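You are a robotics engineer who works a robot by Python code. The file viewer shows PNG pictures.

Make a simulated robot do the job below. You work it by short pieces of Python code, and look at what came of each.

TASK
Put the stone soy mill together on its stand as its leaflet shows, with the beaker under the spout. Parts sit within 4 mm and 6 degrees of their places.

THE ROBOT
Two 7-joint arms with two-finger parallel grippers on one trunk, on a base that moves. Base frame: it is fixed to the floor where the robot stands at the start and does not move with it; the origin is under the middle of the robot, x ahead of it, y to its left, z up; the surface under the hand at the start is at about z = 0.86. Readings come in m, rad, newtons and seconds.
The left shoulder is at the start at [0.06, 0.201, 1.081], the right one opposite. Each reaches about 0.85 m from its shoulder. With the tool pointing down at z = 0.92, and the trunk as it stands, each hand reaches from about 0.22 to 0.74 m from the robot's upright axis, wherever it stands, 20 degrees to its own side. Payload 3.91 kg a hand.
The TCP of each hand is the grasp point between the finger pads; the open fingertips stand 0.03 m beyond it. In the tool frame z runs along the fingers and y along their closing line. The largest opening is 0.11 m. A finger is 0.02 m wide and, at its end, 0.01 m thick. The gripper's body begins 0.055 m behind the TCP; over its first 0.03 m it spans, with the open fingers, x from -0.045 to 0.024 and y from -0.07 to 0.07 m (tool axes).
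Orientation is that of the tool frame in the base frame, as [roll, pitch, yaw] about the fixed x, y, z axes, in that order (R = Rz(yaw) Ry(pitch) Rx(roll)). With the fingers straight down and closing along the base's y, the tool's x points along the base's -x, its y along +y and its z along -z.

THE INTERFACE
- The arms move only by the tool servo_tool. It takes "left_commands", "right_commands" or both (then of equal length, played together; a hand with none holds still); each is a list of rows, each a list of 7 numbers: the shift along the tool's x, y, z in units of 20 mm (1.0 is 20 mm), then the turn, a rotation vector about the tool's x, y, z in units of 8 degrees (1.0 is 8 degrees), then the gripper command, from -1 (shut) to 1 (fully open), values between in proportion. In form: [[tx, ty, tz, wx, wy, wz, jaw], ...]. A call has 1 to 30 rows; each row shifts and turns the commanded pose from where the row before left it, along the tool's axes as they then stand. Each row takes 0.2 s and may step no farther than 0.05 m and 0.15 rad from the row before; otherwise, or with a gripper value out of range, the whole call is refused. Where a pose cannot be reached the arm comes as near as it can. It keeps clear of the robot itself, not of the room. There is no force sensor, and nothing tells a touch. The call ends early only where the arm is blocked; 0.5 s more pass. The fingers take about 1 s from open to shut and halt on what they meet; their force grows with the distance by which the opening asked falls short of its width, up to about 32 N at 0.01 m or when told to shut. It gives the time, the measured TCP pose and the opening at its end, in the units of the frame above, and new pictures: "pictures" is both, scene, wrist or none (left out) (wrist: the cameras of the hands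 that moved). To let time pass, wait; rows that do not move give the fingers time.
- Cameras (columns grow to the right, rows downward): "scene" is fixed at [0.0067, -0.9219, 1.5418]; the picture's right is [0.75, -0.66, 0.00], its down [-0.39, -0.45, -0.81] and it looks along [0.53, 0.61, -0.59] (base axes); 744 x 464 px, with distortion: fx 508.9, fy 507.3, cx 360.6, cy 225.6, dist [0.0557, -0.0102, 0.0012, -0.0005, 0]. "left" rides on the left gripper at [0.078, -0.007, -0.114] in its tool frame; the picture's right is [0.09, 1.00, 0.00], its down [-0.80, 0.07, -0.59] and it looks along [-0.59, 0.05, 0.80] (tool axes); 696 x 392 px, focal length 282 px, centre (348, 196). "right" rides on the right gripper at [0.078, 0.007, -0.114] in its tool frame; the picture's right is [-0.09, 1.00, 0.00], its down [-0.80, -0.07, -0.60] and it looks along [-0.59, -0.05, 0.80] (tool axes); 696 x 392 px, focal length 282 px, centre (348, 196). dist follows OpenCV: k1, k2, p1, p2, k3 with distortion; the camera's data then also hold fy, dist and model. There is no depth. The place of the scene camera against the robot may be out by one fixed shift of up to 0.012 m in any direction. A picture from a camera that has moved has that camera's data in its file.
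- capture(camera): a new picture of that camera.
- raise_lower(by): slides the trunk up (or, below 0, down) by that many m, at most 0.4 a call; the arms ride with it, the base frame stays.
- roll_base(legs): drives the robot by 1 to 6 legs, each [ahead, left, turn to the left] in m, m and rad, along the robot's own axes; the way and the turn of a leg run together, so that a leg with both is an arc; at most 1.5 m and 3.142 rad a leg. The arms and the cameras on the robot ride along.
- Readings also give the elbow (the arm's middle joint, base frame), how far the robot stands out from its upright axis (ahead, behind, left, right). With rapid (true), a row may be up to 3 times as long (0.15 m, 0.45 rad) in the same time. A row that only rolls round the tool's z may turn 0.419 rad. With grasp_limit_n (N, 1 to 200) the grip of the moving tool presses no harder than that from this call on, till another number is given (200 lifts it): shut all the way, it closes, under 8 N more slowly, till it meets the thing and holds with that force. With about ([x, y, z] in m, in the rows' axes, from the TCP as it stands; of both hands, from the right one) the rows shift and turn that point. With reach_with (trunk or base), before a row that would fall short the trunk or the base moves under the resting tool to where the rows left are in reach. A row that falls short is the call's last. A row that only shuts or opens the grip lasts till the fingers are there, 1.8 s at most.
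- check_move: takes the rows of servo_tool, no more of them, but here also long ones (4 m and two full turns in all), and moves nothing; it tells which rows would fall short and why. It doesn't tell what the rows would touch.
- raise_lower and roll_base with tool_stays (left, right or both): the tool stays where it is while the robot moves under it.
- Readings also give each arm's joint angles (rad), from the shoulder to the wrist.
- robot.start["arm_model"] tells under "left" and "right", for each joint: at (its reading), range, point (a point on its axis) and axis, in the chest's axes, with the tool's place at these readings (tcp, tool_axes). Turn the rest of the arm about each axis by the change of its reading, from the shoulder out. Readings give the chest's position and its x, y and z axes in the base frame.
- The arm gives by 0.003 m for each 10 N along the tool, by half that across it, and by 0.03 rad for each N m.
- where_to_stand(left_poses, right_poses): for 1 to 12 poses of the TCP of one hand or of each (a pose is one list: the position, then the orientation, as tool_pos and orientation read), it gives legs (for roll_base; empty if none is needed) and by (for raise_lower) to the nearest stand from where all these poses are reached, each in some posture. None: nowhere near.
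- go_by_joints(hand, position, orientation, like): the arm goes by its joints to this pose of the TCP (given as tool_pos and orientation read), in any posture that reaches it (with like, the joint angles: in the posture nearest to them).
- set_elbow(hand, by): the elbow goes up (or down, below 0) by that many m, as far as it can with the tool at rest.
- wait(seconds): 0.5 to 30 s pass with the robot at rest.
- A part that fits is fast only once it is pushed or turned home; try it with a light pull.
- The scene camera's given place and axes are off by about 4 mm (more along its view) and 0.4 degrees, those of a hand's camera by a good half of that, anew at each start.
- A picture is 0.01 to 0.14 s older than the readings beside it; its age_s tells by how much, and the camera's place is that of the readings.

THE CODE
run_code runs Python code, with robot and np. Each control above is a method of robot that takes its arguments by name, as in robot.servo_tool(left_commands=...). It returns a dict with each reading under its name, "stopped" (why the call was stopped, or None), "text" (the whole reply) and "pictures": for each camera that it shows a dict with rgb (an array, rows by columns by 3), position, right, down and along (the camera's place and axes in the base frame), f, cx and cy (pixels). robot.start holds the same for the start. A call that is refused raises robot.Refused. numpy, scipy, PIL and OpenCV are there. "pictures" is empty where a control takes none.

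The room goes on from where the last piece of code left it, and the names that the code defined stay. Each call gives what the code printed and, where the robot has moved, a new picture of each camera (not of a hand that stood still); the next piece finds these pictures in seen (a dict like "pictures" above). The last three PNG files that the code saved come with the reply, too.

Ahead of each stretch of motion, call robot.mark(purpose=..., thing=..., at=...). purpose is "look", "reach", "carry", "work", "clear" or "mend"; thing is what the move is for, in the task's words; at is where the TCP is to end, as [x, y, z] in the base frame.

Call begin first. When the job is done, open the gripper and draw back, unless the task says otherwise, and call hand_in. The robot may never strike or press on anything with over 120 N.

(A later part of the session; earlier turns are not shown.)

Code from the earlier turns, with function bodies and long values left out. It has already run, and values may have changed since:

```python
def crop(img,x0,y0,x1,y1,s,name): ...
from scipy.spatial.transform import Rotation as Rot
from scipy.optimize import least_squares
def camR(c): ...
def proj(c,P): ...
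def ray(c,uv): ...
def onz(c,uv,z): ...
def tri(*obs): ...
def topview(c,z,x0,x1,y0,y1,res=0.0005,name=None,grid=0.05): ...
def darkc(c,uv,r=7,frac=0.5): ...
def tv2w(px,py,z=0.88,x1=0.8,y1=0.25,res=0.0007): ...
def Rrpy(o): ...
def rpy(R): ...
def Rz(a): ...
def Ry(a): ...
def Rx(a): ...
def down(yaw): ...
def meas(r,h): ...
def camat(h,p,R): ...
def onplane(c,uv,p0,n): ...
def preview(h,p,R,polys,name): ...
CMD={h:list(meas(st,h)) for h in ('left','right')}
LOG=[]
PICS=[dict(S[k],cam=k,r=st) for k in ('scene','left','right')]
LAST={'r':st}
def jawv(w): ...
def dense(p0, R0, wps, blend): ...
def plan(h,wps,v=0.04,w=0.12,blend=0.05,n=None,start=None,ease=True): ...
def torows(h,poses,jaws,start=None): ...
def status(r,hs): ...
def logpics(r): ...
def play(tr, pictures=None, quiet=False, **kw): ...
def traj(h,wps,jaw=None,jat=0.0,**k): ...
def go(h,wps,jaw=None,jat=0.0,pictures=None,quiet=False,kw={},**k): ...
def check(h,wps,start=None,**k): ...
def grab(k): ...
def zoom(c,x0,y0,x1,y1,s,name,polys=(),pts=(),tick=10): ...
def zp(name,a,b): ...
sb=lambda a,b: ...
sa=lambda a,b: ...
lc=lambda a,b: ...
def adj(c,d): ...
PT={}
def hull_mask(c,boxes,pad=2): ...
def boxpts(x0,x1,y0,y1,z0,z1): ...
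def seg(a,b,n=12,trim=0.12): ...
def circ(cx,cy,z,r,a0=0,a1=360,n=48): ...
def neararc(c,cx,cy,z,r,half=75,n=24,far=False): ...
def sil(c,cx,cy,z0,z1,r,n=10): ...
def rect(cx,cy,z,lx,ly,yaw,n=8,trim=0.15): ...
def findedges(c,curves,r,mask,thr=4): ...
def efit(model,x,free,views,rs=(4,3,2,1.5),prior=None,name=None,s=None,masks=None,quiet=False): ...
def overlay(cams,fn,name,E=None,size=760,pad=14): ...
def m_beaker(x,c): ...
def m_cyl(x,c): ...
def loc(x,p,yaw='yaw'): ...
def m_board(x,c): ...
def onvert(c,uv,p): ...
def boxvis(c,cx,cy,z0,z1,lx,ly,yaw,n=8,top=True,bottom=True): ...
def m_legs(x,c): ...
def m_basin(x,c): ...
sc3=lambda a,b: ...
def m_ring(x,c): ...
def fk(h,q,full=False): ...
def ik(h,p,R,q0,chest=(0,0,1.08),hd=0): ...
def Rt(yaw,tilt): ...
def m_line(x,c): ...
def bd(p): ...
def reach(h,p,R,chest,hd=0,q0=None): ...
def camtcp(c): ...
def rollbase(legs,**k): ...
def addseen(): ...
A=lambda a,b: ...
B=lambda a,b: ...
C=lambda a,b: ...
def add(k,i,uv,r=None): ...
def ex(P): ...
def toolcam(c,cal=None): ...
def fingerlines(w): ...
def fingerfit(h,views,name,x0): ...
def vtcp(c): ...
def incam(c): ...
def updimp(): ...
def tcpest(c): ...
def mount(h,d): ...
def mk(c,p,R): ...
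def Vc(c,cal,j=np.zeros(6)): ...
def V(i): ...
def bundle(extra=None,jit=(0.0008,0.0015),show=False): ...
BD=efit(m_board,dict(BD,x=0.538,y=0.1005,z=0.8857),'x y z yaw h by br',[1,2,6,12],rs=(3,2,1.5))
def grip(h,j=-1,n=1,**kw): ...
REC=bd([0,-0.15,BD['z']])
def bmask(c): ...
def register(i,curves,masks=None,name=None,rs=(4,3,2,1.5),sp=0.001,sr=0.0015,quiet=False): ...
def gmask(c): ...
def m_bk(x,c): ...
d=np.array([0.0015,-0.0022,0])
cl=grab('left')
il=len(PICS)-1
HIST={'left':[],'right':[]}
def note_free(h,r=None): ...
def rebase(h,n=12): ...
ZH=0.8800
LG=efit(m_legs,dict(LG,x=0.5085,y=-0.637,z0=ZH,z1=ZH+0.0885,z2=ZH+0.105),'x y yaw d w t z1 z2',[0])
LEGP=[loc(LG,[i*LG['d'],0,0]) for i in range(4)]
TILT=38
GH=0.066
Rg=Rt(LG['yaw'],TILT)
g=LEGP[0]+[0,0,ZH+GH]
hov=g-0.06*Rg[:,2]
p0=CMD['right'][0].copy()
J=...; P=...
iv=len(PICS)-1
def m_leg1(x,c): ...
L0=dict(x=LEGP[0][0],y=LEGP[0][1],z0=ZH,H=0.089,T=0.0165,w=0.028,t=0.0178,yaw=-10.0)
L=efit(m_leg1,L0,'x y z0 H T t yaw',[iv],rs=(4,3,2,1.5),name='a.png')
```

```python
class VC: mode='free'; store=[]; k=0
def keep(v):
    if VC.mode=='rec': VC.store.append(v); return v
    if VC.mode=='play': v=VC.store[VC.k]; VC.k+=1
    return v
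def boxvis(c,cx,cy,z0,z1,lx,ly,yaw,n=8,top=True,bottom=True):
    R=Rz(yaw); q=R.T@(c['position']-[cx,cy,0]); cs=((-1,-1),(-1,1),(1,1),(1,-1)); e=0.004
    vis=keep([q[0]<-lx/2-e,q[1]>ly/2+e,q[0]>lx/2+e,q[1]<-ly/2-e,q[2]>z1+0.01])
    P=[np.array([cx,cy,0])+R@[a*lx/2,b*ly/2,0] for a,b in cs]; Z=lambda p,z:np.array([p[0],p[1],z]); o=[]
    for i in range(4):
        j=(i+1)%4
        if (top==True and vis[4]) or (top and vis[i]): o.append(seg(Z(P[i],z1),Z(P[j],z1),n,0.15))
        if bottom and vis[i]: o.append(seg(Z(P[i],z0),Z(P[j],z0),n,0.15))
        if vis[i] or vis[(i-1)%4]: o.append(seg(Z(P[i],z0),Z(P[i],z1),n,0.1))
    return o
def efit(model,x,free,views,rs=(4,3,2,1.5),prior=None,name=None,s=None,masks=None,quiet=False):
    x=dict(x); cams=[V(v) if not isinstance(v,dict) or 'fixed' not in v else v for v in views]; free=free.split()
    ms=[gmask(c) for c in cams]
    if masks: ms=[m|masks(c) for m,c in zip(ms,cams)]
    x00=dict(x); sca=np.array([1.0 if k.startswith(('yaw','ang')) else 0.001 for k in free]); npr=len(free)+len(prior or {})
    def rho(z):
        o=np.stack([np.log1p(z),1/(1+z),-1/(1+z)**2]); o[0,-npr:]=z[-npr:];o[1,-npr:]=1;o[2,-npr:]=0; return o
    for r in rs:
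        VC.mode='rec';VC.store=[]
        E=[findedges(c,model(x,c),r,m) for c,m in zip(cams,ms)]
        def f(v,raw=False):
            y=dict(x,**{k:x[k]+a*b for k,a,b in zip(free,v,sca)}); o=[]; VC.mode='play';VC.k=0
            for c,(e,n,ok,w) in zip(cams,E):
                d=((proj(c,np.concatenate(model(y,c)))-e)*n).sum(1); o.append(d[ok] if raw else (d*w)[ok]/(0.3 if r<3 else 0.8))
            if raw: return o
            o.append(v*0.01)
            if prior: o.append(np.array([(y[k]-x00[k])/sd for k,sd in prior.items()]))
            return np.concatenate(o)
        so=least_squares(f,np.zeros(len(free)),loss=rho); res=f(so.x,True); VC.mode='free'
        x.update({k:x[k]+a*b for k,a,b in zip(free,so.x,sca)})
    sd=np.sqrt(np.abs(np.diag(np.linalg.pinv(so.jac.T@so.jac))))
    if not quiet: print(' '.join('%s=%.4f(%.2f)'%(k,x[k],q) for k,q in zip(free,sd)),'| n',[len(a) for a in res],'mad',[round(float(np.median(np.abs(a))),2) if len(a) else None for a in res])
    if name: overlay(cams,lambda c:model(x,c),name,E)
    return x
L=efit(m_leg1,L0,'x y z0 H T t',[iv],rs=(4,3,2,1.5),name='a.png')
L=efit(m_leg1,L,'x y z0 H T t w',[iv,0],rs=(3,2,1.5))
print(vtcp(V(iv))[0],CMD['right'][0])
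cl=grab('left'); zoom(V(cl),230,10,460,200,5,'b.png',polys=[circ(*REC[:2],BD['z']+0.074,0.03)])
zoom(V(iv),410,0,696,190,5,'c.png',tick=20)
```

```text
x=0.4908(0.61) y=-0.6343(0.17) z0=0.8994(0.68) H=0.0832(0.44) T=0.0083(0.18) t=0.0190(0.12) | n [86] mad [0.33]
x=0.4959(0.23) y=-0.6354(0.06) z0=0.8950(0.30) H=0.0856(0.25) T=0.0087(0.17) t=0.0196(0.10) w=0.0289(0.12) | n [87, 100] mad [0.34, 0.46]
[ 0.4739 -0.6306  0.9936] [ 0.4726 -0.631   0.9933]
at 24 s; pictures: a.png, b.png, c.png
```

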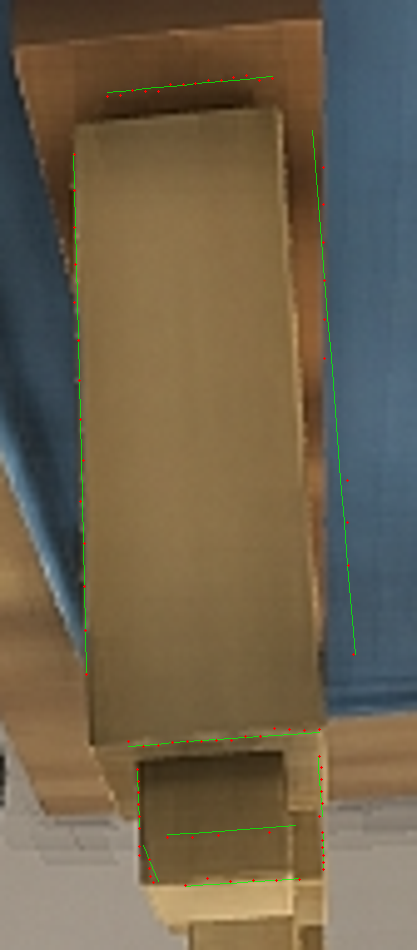

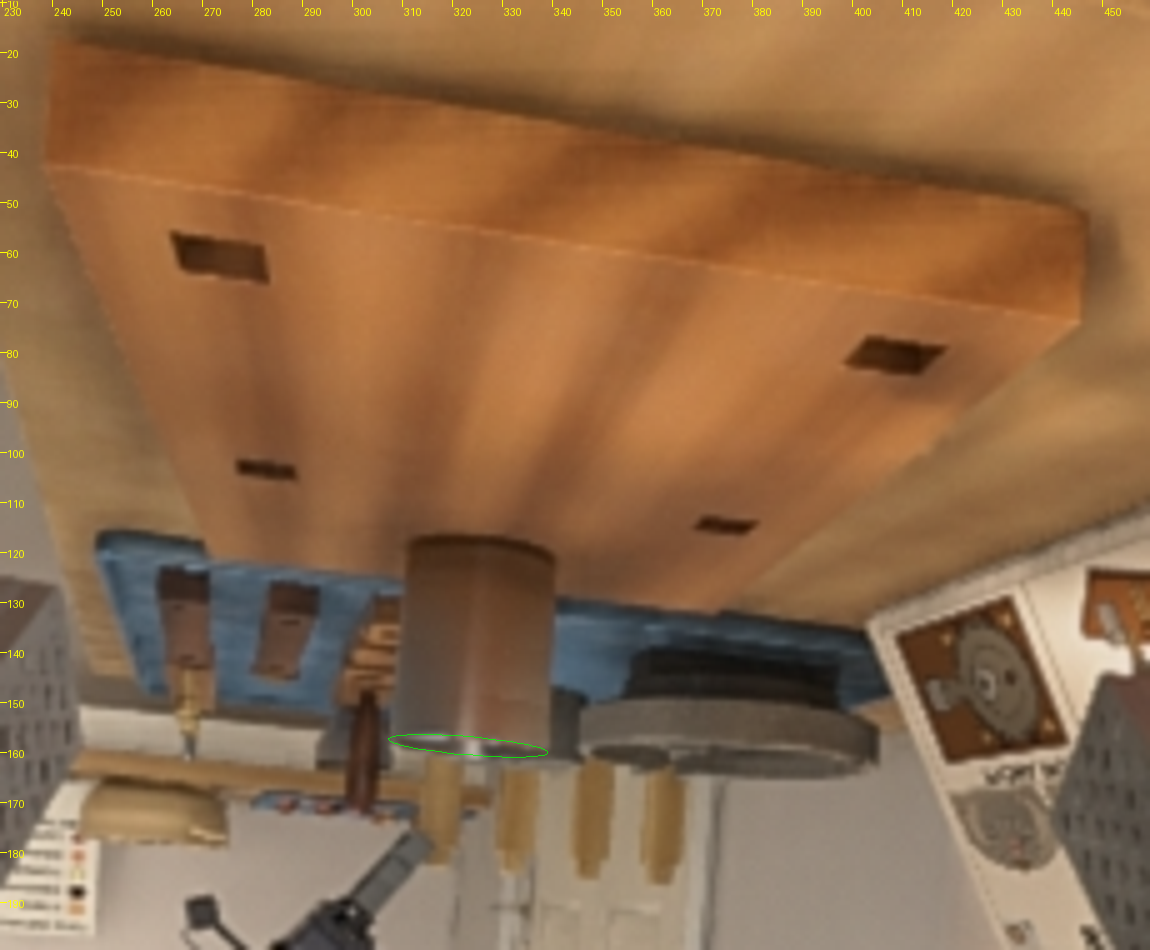

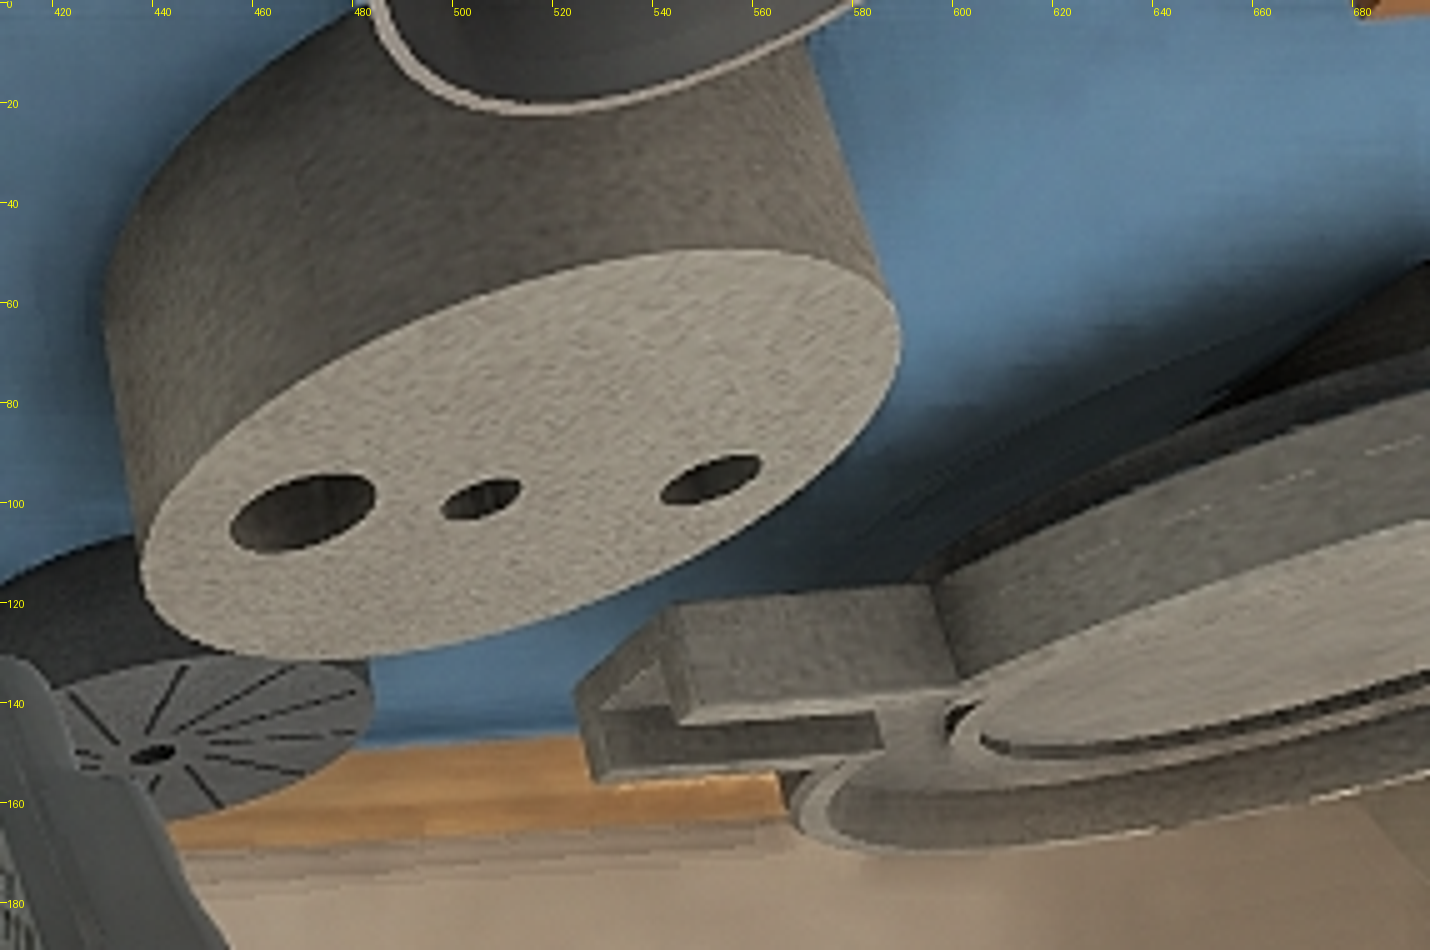

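```python
C=lambda a,b:zp('c.png',a,b)
add('runH',iv,C(711,480));add('stoneC',iv,C(153,754))
add('runC',iv,C(481,499));add('runF',iv,C(303,513));add('runC',0,sb(990,140));add('runF',0,sb(1057,203))
add('spoutN',iv,C(679,725));add('spoutN',0,sc3(858,728));add('spoutN',1,lc(132,586))
zoom(V(iv),295,10,395,225,5,'a.png',polys=m_leg1(L0,V(iv)))
bundle(ex)
print({k:PT[k] for k in ('runH','runC','runF','stoneC','spoutN')})
zoom(V(iv),295,10,395,225,5,'b.png',polys=m_leg1(L0,V(iv)))
```

```text
scene [ 4.   4.5 -6.1] [-0.2  -0.21  0.04] sd [2.1 2.8 2.2] [0.15 0.12 0.13]
left [ 0.2  0.  -0.2] [-0.01 -0.05 -0.07] sd [0.4 0.3 0.6] [0.12 0.13 0.11]
right [ 0.   0.  -0.5] [ 0.05 -0.09 -0.15] sd [0.3 0.3 0.7] [0.12 0.14 0.11]
 view 1 left [-1.  -0.3  0.9] [-0.   -0.02  0.  ]
 view 2 right [ 0.1 -0.2  0.8] [-0.01 -0.04 -0.07]
 view 6 right [ 0.4 -0.3  0.4] [0.02 0.01 0.03]
 view 11 right [ 0.5  0.3 -0.2] [-0.02  0.   -0.02]
 view 12 left [ 0.7  0.1 -1.1] [0.02 0.   0.01]
 view 13 right [-0.1 -0.2 -0.2] [-0.01  0.    0.  ]
 view 18 right [-1.5  1.1 -0.6] [-0.03  0.02  0.06]
{'runH': array([ 0.5635, -0.4883,  0.9143]), 'runC': array([ 0.5583, -0.5216,  0.9139]), 'runF': array([ 0.5534, -0.548 ,  0.9141]), 'stoneC': array([ 0.6829, -0.5592,  0.8963]), 'spoutN': array([ 0.6395, -0.4657,  0.9225])}
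at 24 s; pictures: a.png, b.png
```

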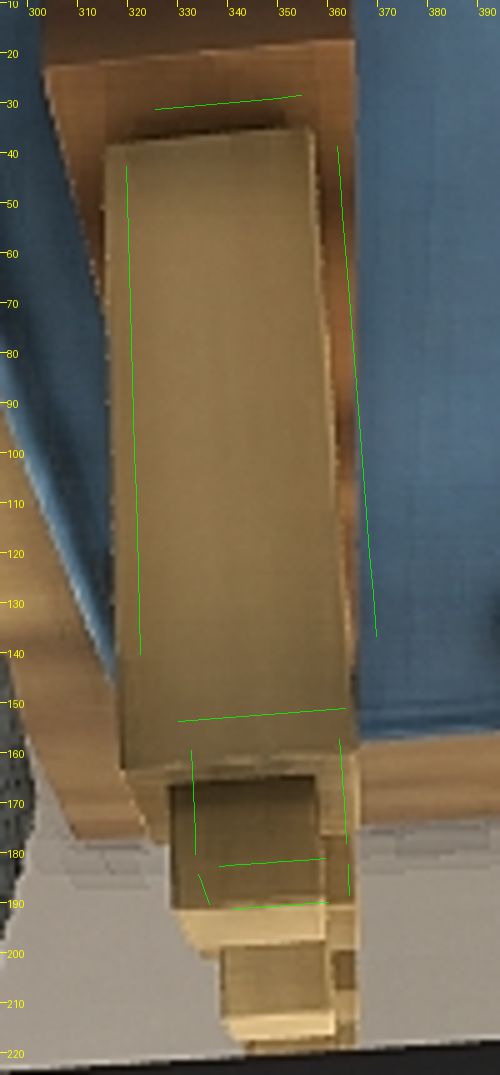

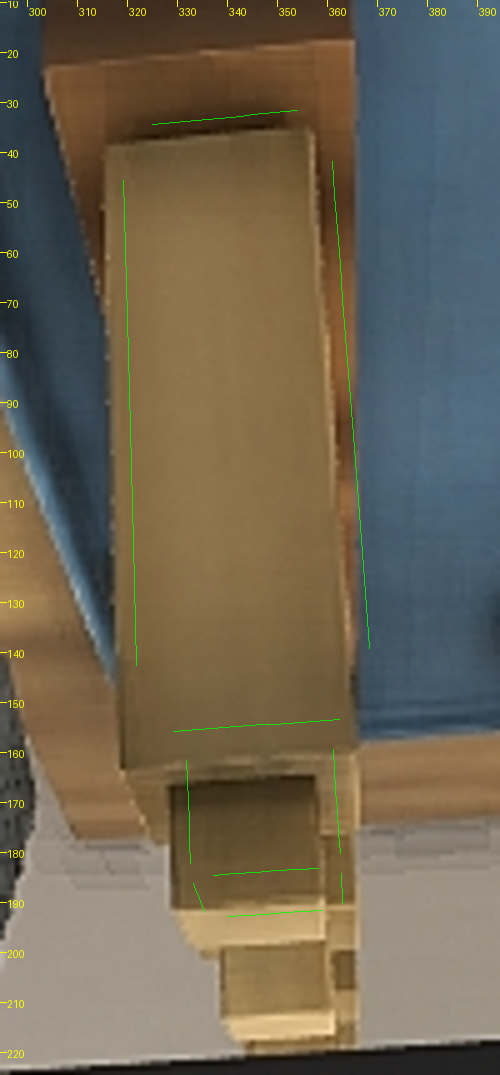

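```python
L=efit(m_leg1,dict(L0,x=L0['x']-0.002,y=L0['y']-0.002,z0=ZH+0.003,H=0.09),'x y z0 H T t w',[iv,0],rs=(2.5,2,1.5),name='a.png')
LG=efit(m_legs,dict(LG,x=L['x'],y=L['y'],z0=L['z0'],z1=L['z0']+L['H'],z2=L['z0']+L['H']+L['T']),'x y yaw d z1 z2',[0],rs=(2,1.5))
```

```text
x=0.5068(0.13) y=-0.6393(0.04) z0=0.8844(0.15) H=0.0892(0.15) T=0.0165(0.13) t=0.0175(0.11) w=0.0279(0.09) | n [92, 140] mad [0.2, 0.19]
x=0.5065(0.14) y=-0.6395(0.10) yaw=-9.9241(0.05) d=0.0619(0.07) z1=0.9730(0.22) z2=0.9895(0.16) | n [363] mad [0.17]
at 24 s; pictures: a.png
```

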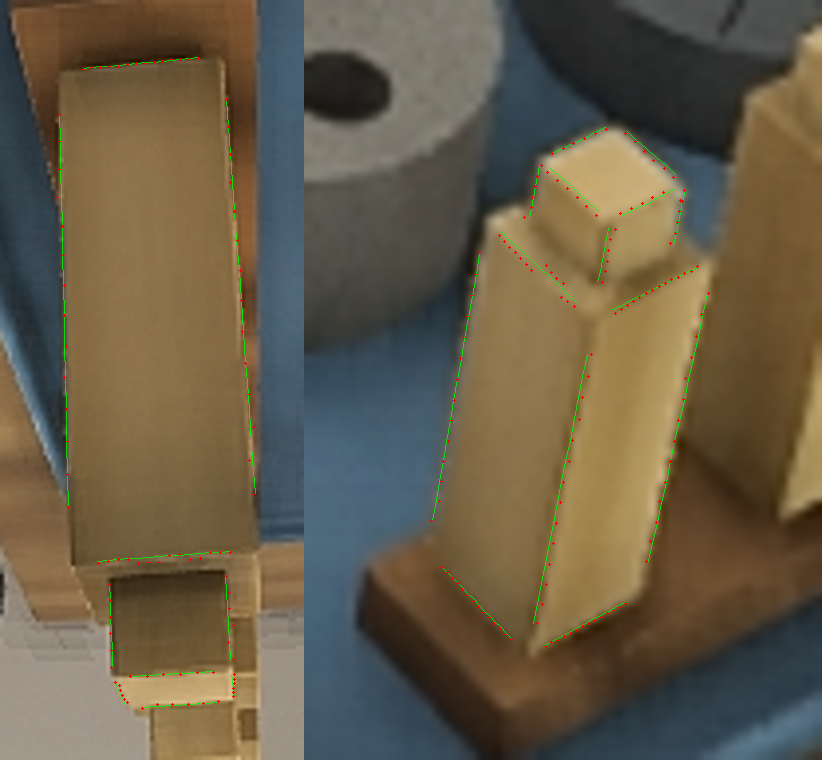

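```python
BD=efit(m_board,BD,'x y z yaw h',[1,2,6,12],rs=(2,1.5))
HOLE={k:bd([a*0.075,b*0.075,BD['z']]) for k,(a,b) in dict(FL=(1,1),FR=(1,-1),NL=(-1,1),NR=(-1,-1)).items()}
REC=bd([0,-0.15,BD['z']])
def hold(tr,n): return list(tr[0])+[tr[0][-1]]*n,list(tr[1])+[tr[1][-1]]*n
def cat(*trs): return sum([list(t[0]) for t in trs],[]),sum([list(t[1]) for t in trs],[])
q,Rq=vtcp(V(iv)); off=(CMD['right'][0]-q)*0.6; print(off)
g=np.array([L['x'],L['y'],L['z0']+GH]); Rg=Rt(-10.0,TILT)
robot.mark(purpose='reach',thing='leg',at=g.tolist())
r=go('right',[(g+off,Rg)],v=0.025); note_free('right')
r=grip('right',pictures='wrist'); ig=len(PICS)-1
```

```text
x=0.5381(0.06) y=0.1006(0.05) z=0.8860(0.05) yaw=-4.3136(0.03) h=0.0185(0.11) | n [171, 76, 93, 207] mad [0.08, 0.13, 0.09, 0.21]
[ 0.0001 -0.0009  0.0002]
right t=25.2 pos [ 0.5086 -0.6387  0.9499] err mm [ 1.7  1.5 -0.8] rot err deg [0.09 0.35 0.07] open 0.056 stop None
right t=26.4 pos [ 0.5075 -0.6401  0.9503] err mm [ 0.6  0.1 -0.4] rot err deg [-0.04 -0.1   0.15] open 0.0277 stop None
at 26 s; pictures: scene, right
```

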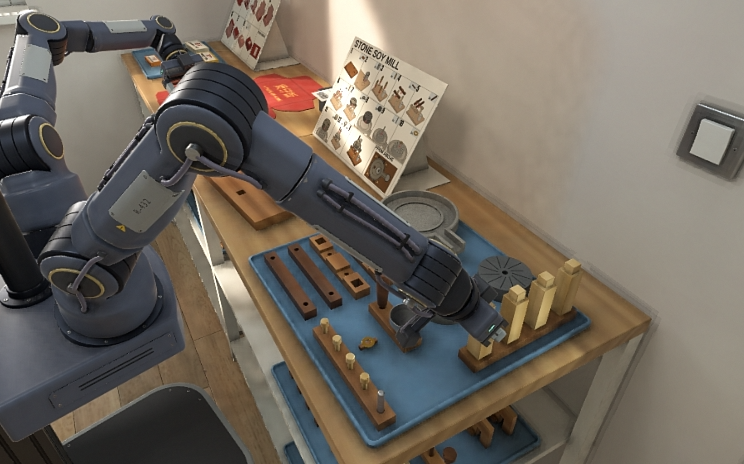

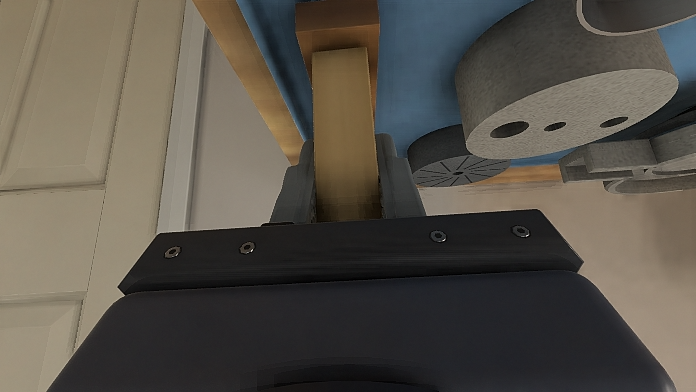

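```python
Rp=Rt(BD['yaw'],TILT)
def carry_leg(k,gap=0.007,via=()):
    p0,R0=CMD['right'][0].copy(),CMD['right'][1].copy(); hov=HOLE[k]+[0,0,GH+0.020+gap]
    robot.mark(purpose='carry',thing='leg',at=hov.tolist())
    up=p0+[0,0,0.035]
    t1=traj('right',[(up,R0)],v=0.016,ease=False)
    top=max(1.075,0)
    t2=traj('right',[(np.r_[p0[:2],top],R0),*via,(np.r_[hov[:2],top],Rp),(hov,Rp)],start=(up,R0),blend=0.06)
    return play({'right':hold(cat(t1,t2),1)},pictures='wrist')
r=carry_leg('FL'); iv=len(PICS)-1; note_free('right'); cl=grab('left'); il=len(PICS)-1
zoom(V(iv),280,0,420,120,9,'a.png',polys=m_board(BD,V(iv)))
zoom(V(il),370,55,450,185,8,'b.png',polys=m_board(BD,V(il)))
```

```text
right t=32.8 pos [0.6187 0.1712 0.9779] err mm [ 0.2  1.4 -1.1] rot err deg [-0.08 -0.04 -0.19] open 0.0277 stop None
at 33 s; pictures: scene, right, a.png, b.png
```

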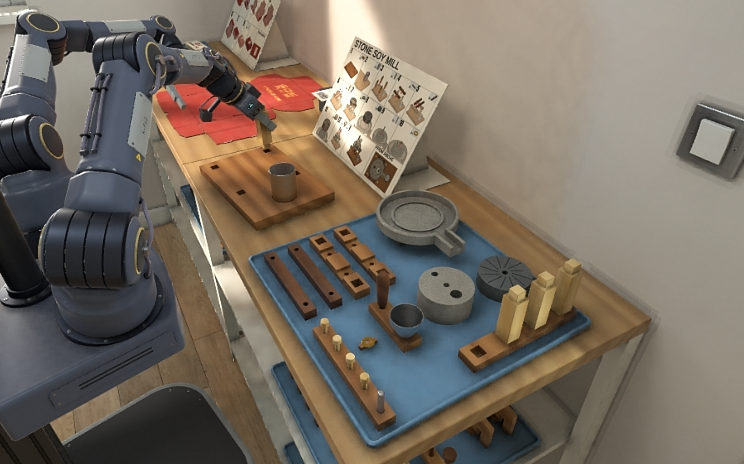

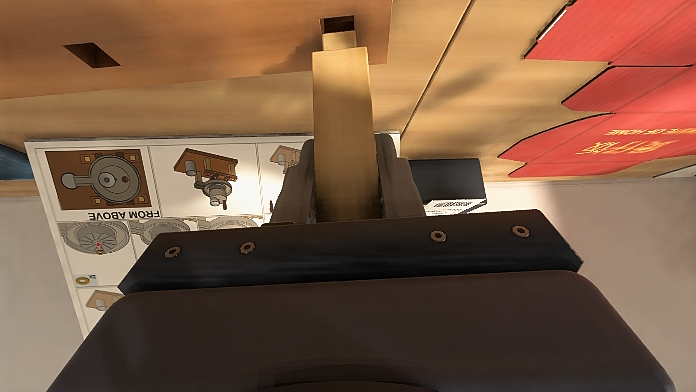

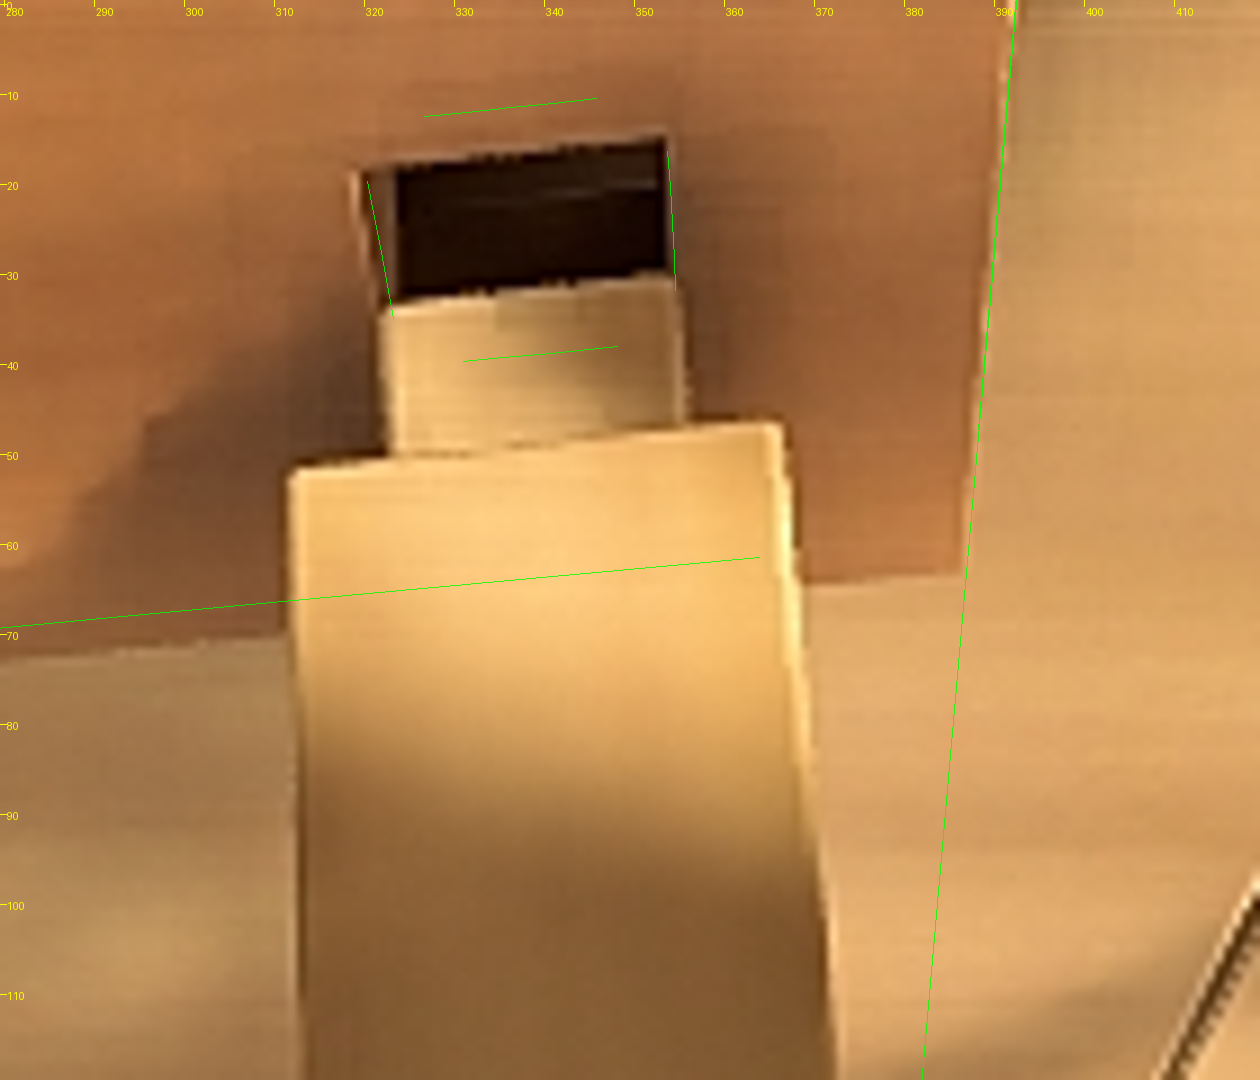

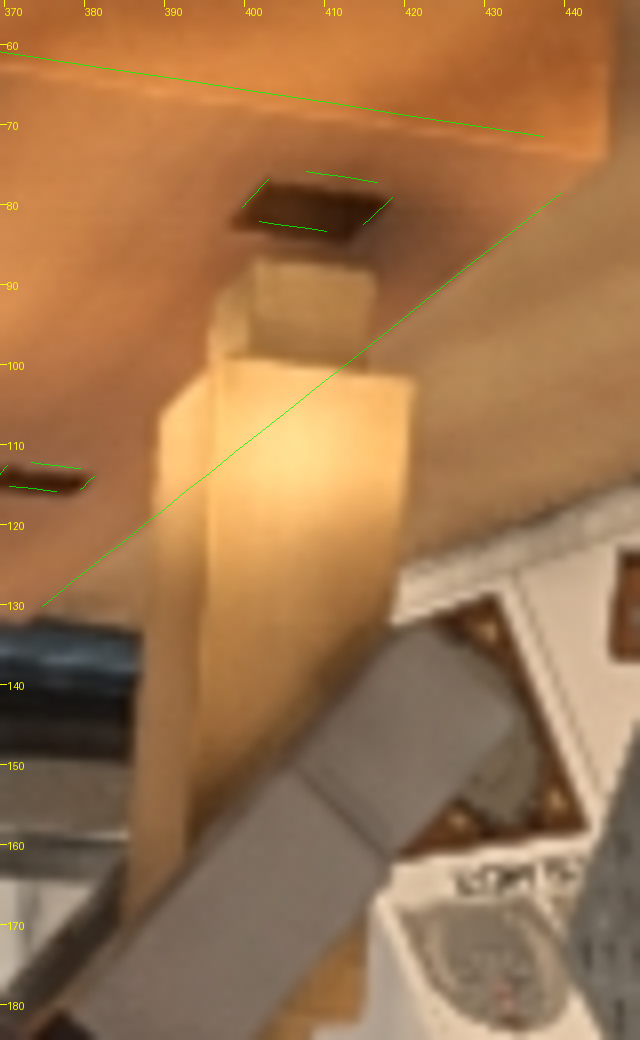

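```python
def legR(x): return Rx(x['angx'])@Ry(x['angy'])@Rz(x['yaw'])
def m_legh(x,c):
    # origin: centre of the tenon tip
    R=legR(x); o=np.array([x['x'],x['y'],x['z']]); cc=dict(position=R.T@(c['position']-o)); B=x['B']
    cur=boxvis(cc,0,0,B,B+0.062,x['w'],x['w'],0,n=14,top=False)+boxvis(cc,0,0,0,B*0.7,x['t'],x['t'],0,n=8,top=False)
    return [o+p@R.T for p in cur]
def legmask(xs):
    def f(c):
        bx=[]
        for x in xs:
            R=legR(x); o=np.array([x['x'],x['y'],x['z']])
            bx+=[o+boxpts(-.0095,.0095,-.0095,.0095,-0.0005,0.03)@R.T,o+boxpts(-.015,.015,-.015,.015,0.018,0.127)@R.T]
        bx.append(np.r_[circ(*REC[:2],0.885,0.031),circ(*REC[:2],0.96,0.031)])
        return hull_mask(c,bx,2)|othermask(c)
    return f
def othermask(c):
    m=np.zeros(c['rgb'].shape[:2],np.uint8)
    for h in ('left','right'):
        if h==c['cam']: continue
        p,R=meas(c['r'],h); w=c['r'][h+'_opening']/2
        bx=[boxpts(-0.012,0.012,s*w,s*(w+0.02),-0.06,0.032) for s in (1,-1)]+[boxpts(-0.047,0.026,-0.072,0.072,-0.15,-0.053),boxpts(0.05,0.11,-0.03,0.03,-0.15,-0.1)]
        m|=hull_mask(c,[p+b@R.T for b in bx],2)
    return m
def leg0(i):
    p,R=vtcp(V(i)); return dict(x=p[0],y=p[1],z=p[2]-GH-0.0195,yaw=BD['yaw'],angx=0,angy=0,B=0.0195,w=0.028,t=0.0178)
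PICS[iv]['jit']=np.array([-0.0015,0,-0.002,0,0,0]); PICS[il]['jit']=PICS[17]['jit'].copy()
register(iv,lambda c:m_board(BD,c),legmask([leg0(iv)]),sp=0.002,sr=0.002,name='a.png'); register(il,lambda c:m_board(BD,c),legmask([leg0(iv)]),sp=0.002,sr=0.002)
print(vtcp(V(iv))[0],np.degrees(Rot.from_matrix(vtcp(V(iv))[1]@Rp.T).as_rotvec()))
X=efit(m_legh,leg0(iv),'x y z angx angy yaw B t',[iv,il],rs=(3,2,1.5),masks=othermask,name='b.png',prior={'yaw':0.3})
print('to hole',(HOLE['FL']-[X['x'],X['y'],X['z']])*1e3)
```

```text
reg 21 right [-2.5  0.5 -0.7] [ 0.09  0.09 -0.08] sd [0.29 0.2  0.24] n 44 mad 0.19
reg 22 left [ 0.9  3.  -0.8] [-0.03  0.04 -0.  ] sd [0.38 0.45 0.32] n 127 mad 0.19
[0.6172 0.171  0.9777] [ 0.0805  0.0116 -0.1699]
x=0.6173(0.16) y=0.1706(0.12) z=0.8909(0.20) angx=-0.6135(0.15) angy=-0.0084(0.23) yaw=-4.1428(0.23) B=0.0222(0.21) t=0.0176(0.15) | n [58, 91] mad [0.32, 0.22]
to hole [ 1.2393 -0.8113 -4.8185]
at 33 s; pictures: a.png, b.png
```

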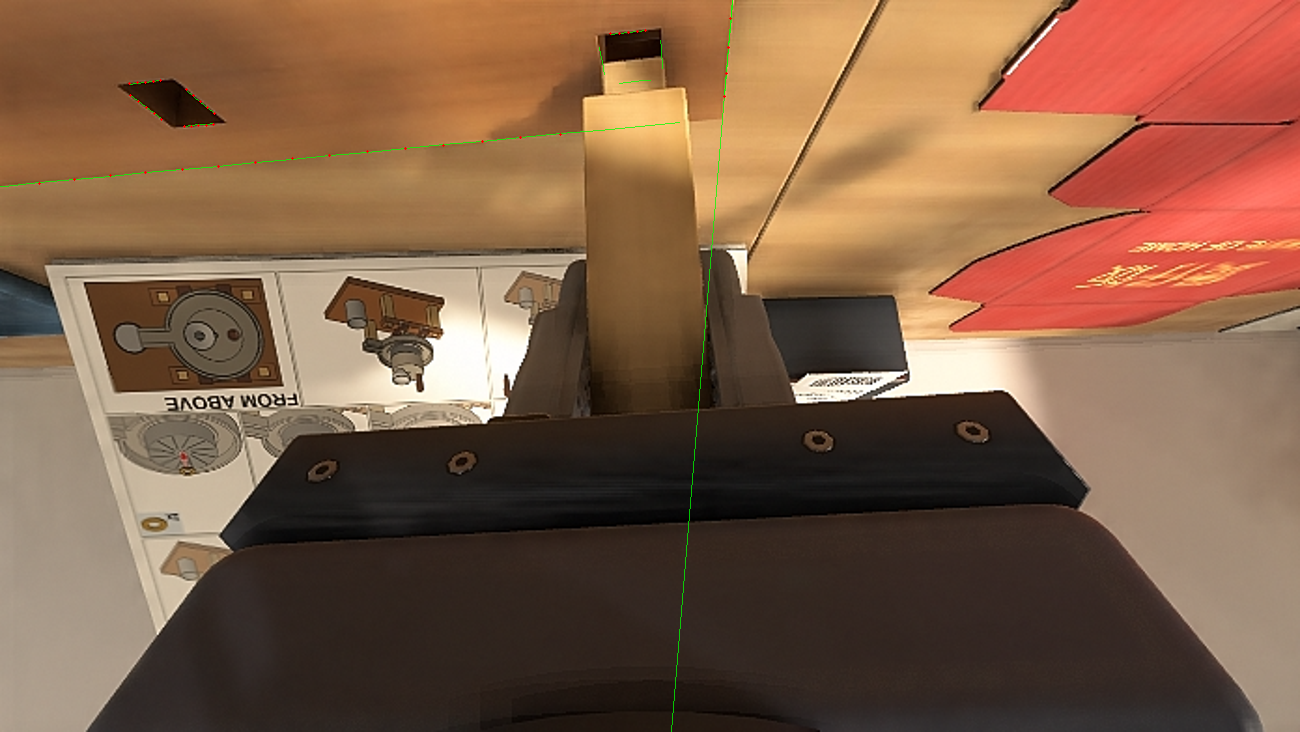

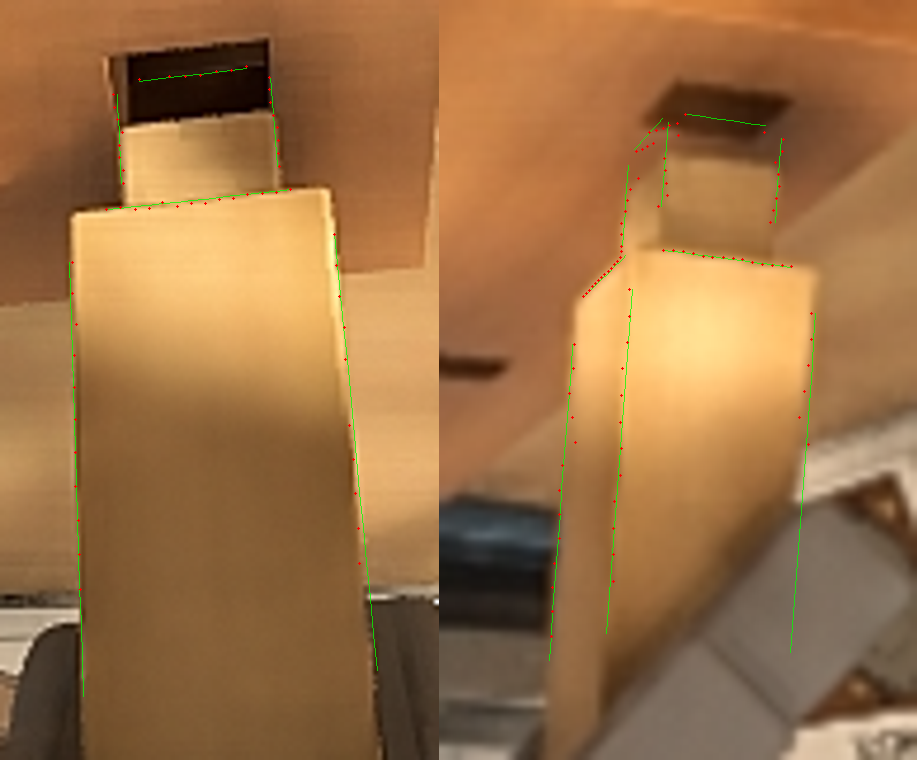

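```python
def leg0(i):
    p,R=vtcp(V(i)); return dict(x=p[0],y=p[1],z=p[2]-GH+0.001-0.016,yaw=BD['yaw'],angx=0,angy=0,B=0.016,w=0.028,t=0.0178)
X=efit(m_legh,leg0(iv),'x y z angx angy B t w',[iv,il],rs=(3,2,1.5),masks=othermask,name='b.png')
print('to hole',(HOLE['FL']-[X['x'],X['y'],X['z']])*1e3)
def m_hole(x,c): return rect(x['x'],x['y'],BD['z'],x['h'],x['h'],BD['yaw'],12,0.15)
def lm(c):
    R=legR(X); o=np.array([X['x'],X['y'],X['z']]); return hull_mask(c,[o+boxpts(-.009,.009,-.009,.009,0,0.03)@R.T],1)
Hh=efit(m_hole,dict(x=HOLE['FL'][0],y=HOLE['FL'][1],h=0.019),'x y h',[iv,il],rs=(2,1.5),masks=lm,name='a.png')
print('local',(Hh['x']-X['x'])*1e3,(Hh['y']-X['y'])*1e3)
```

```text
x=0.6171(0.13) y=0.1709(0.06) z=0.8971(0.12) angx=-0.0933(0.11) angy=-0.0961(0.23) B=0.0158(0.13) t=0.0175(0.10) w=0.0276(0.09) | n [60, 99] mad [0.14, 0.19]
to hole [  1.349   -1.161  -11.0465]
x=0.6186(0.07) y=0.1698(0.07) h=0.0189(0.11) | n [22, 48] mad [0.11, 0.09]
local 1.4797702485230824 -1.1486694262890784
at 33 s; pictures: b.png, a.png
```

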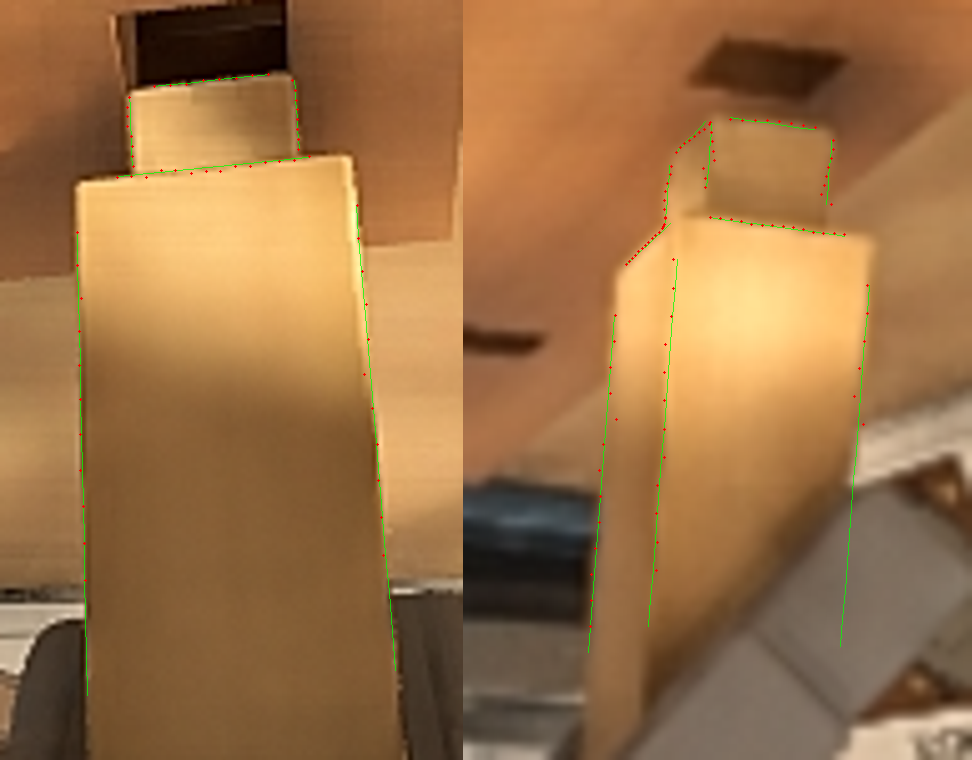

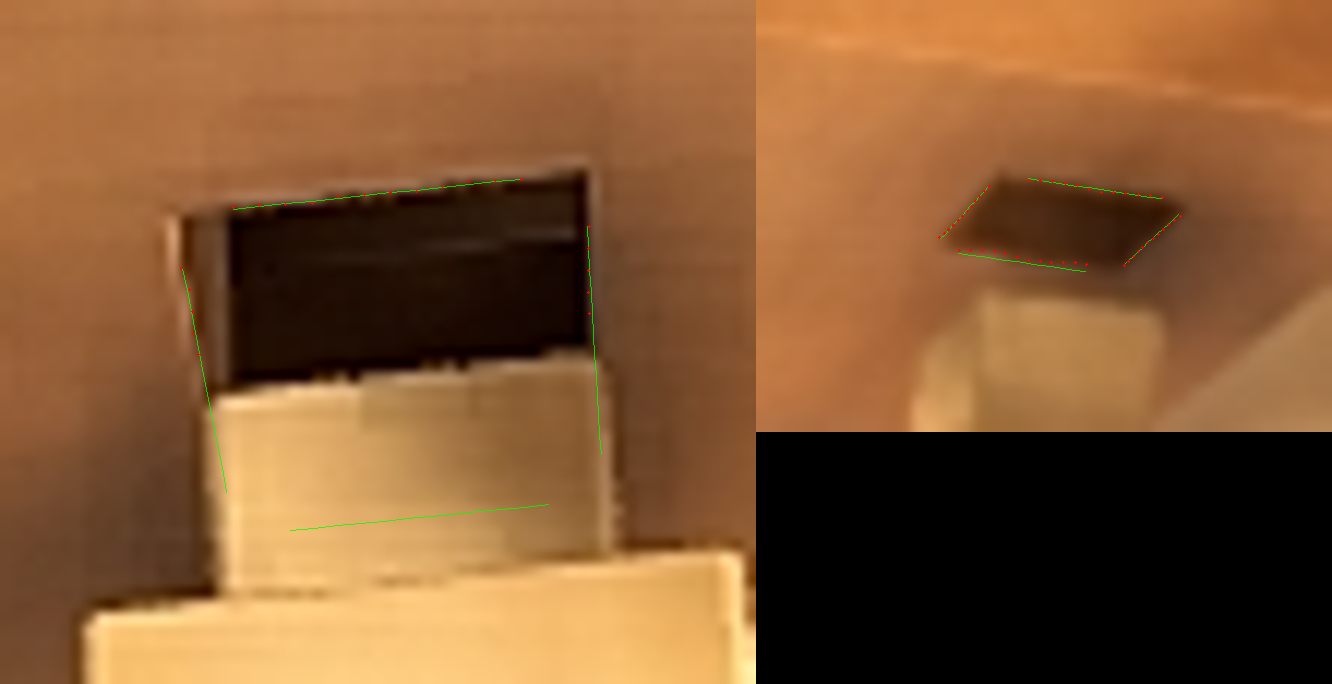

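```python
def legmeas(k,X0=None,placed=(),name='b.png',jit0=None):
    global iv,il
    iv=len(PICS)-1; assert PICS[iv]['cam']=='right'; grab('left'); il=len(PICS)-1
    PICS[iv]['jit']=np.zeros(6) if jit0 is None else np.r_[jit0,0,0,0]; PICS[il]['jit']=JL.copy()
    pm=[dict(x=HOLE[q][0],y=HOLE[q][1],z=BD['z']-0.016,yaw=BD['yaw'],angx=0,angy=0) for q in placed]
    register(iv,lambda c:m_board(BD,c),legmask([leg0(iv)]+pm),sp=0.002,sr=0.002,rs=(6,4,3,2,1.5)); register(il,lambda c:m_board(BD,c),legmask([leg0(iv)]+pm),sp=0.002,sr=0.002,rs=(2,1.5))
    x0=leg0(iv); p=vtcp(V(iv))[0]
    x0.update(B=0.0158,t=0.0175,w=0.0277)
    if X0: x0.update(x=p[0]+X0[0],y=p[1]+X0[1],z=p[2]+X0[2])
    X=efit(m_legh,x0,'x y z angx angy',[iv,il],rs=(3,2,1.5),masks=lambda c:othermask(c),name=name,prior={'angx':0.3,'angy':0.5})
    d=HOLE[k]-[X['x'],X['y'],X['z']]; inh=(np.array([X['x'],X['y'],X['z']])-p)
    print('tcp',p,'tcp-cmd',((p-CMD['right'][0])*1e3).round(1),'inhand',(inh*1e3).round(1),'TO HOLE',(d*1e3).round(2))
    return d,inh.tolist()
JL=PICS[il]['jit'].copy()
inh=(np.array([X['x'],X['y'],X['z']])-vtcp(V(iv))[0]).tolist(); print(inh,vtcp(V(iv))[0]-CMD['right'][0])
p0=CMD['right'][0].copy()
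robot.mark(purpose='carry',thing='leg',at=(HOLE['FL']+[0,0,0.065]).tolist())
r=play({'right':hold(traj('right',[(p0+[0.0014,-0.00115,-0.009],Rp)],v=0.006),1)},pictures='wrist')
d,inh=legmeas('FL',inh)
```

```text
[-2.596973297974703e-05, -8.853180741513755e-05, -0.08057473121318892] [-0.0013  0.0012 -0.0014]
right t=34.6 pos [0.6185 0.1698 0.9699] err mm [-1.4  1.2 -0.1] rot err deg [-0.08 -0.04 -0.19] open 0.0277 stop None
reg 23 right [-2.2 -0.4 -1.1] [ 0.12  0.09 -0.06] sd [0.28 0.19 0.23] n 45 mad 0.17
reg 24 left [ 0.9  3.3 -0.8] [-0.02  0.04  0.01] sd [0.37 0.44 0.31] n 122 mad 0.17
x=0.6177(0.08) y=0.1690(0.05) z=0.8883(0.07) angx=0.0279(0.10) angy=-0.0129(0.15) | n [60, 99] mad [0.17, 0.11]
tcp [0.6176 0.169  0.969 ] tcp-cmd [-2.3  0.4 -1.1] inhand [  0.1   0.  -80.6] TO HOLE [ 0.81  0.72 -2.28]
at 35 s; pictures: scene, right, b.png
```

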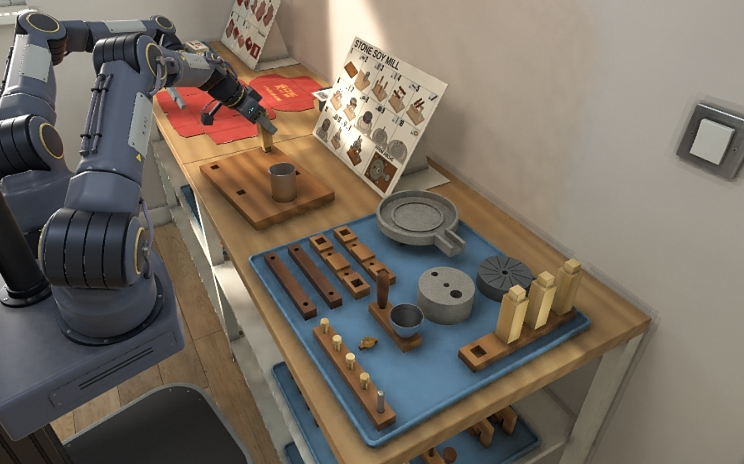

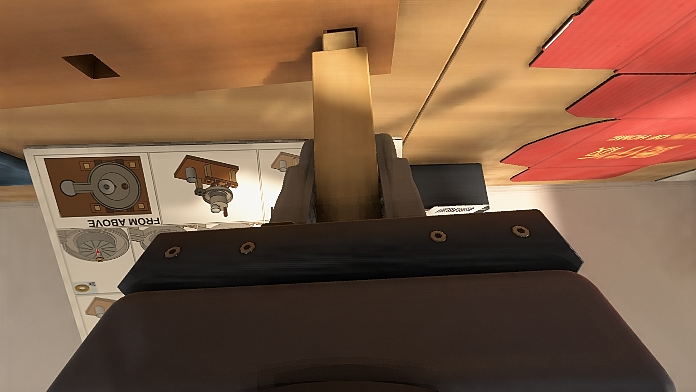

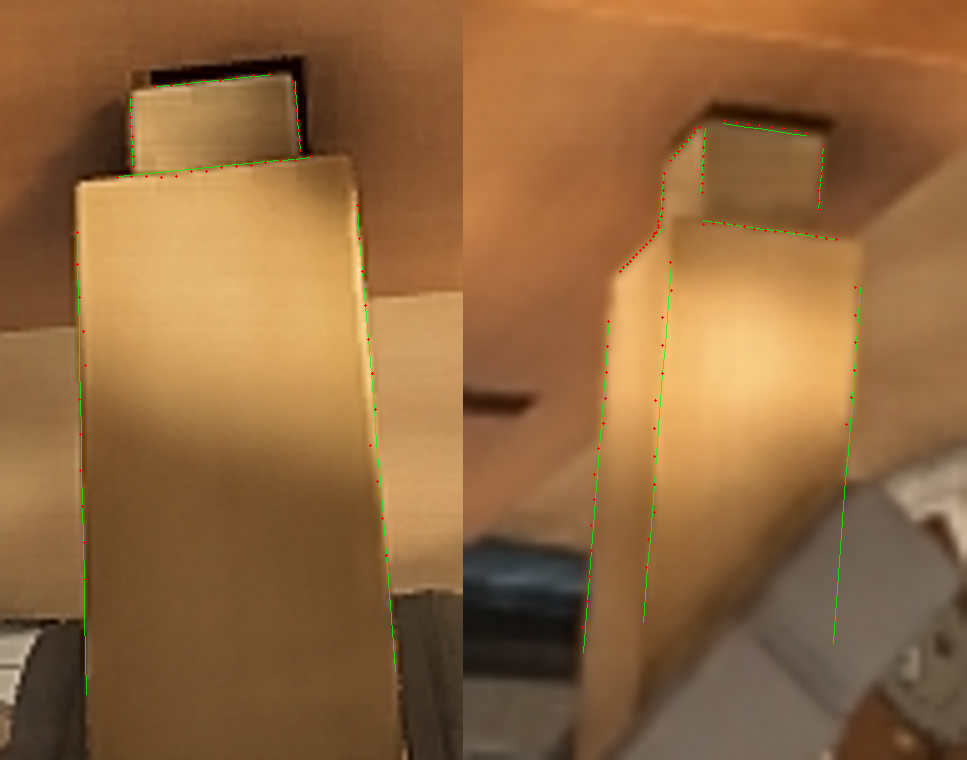

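```python
p0=CMD['right'][0].copy(); dd=np.array([d[0],d[1],0])
r=play({'right':([(p0+dd+[0,0,-0.0005],Rp),(p0+dd+[0,0,-0.002],Rp),(p0+dd+[0,0,-0.0045],Rp),(p0+dd+[0,0,-0.007],Rp)],[-1]*4)},pictures='wrist')
d,inh2=legmeas('FL',inh)
```

```text
right t=35.6 pos [0.6214 0.1695 0.9629] err mm [ 0.7  0.2 -0.1] rot err deg [ 0.02 -0.05 -0.23] open 0.0277 stop None
reg 25 right [-2.6  0.7 -0.3] [ 0.14  0.04 -0.07] sd [0.33 0.19 0.23] n 40 mad 0.21
reg 26 left [ 0.8  2.9 -1. ] [-0.05  0.06  0.03] sd [0.37 0.5  0.37] n 118 mad 0.14
x=0.6193(0.12) y=0.1697(0.07) z=0.8825(0.09) angx=-0.0348(0.12) angy=-0.4946(0.19) | n [58, 97] mad [0.24, 0.27]
tcp [0.6189 0.1696 0.9631] tcp-cmd [-1.8  0.2  0.1] inhand [  0.4   0.1 -80.6] TO HOLE [-0.8   0.09  3.49]
at 36 s; pictures: scene, right, b.png
```

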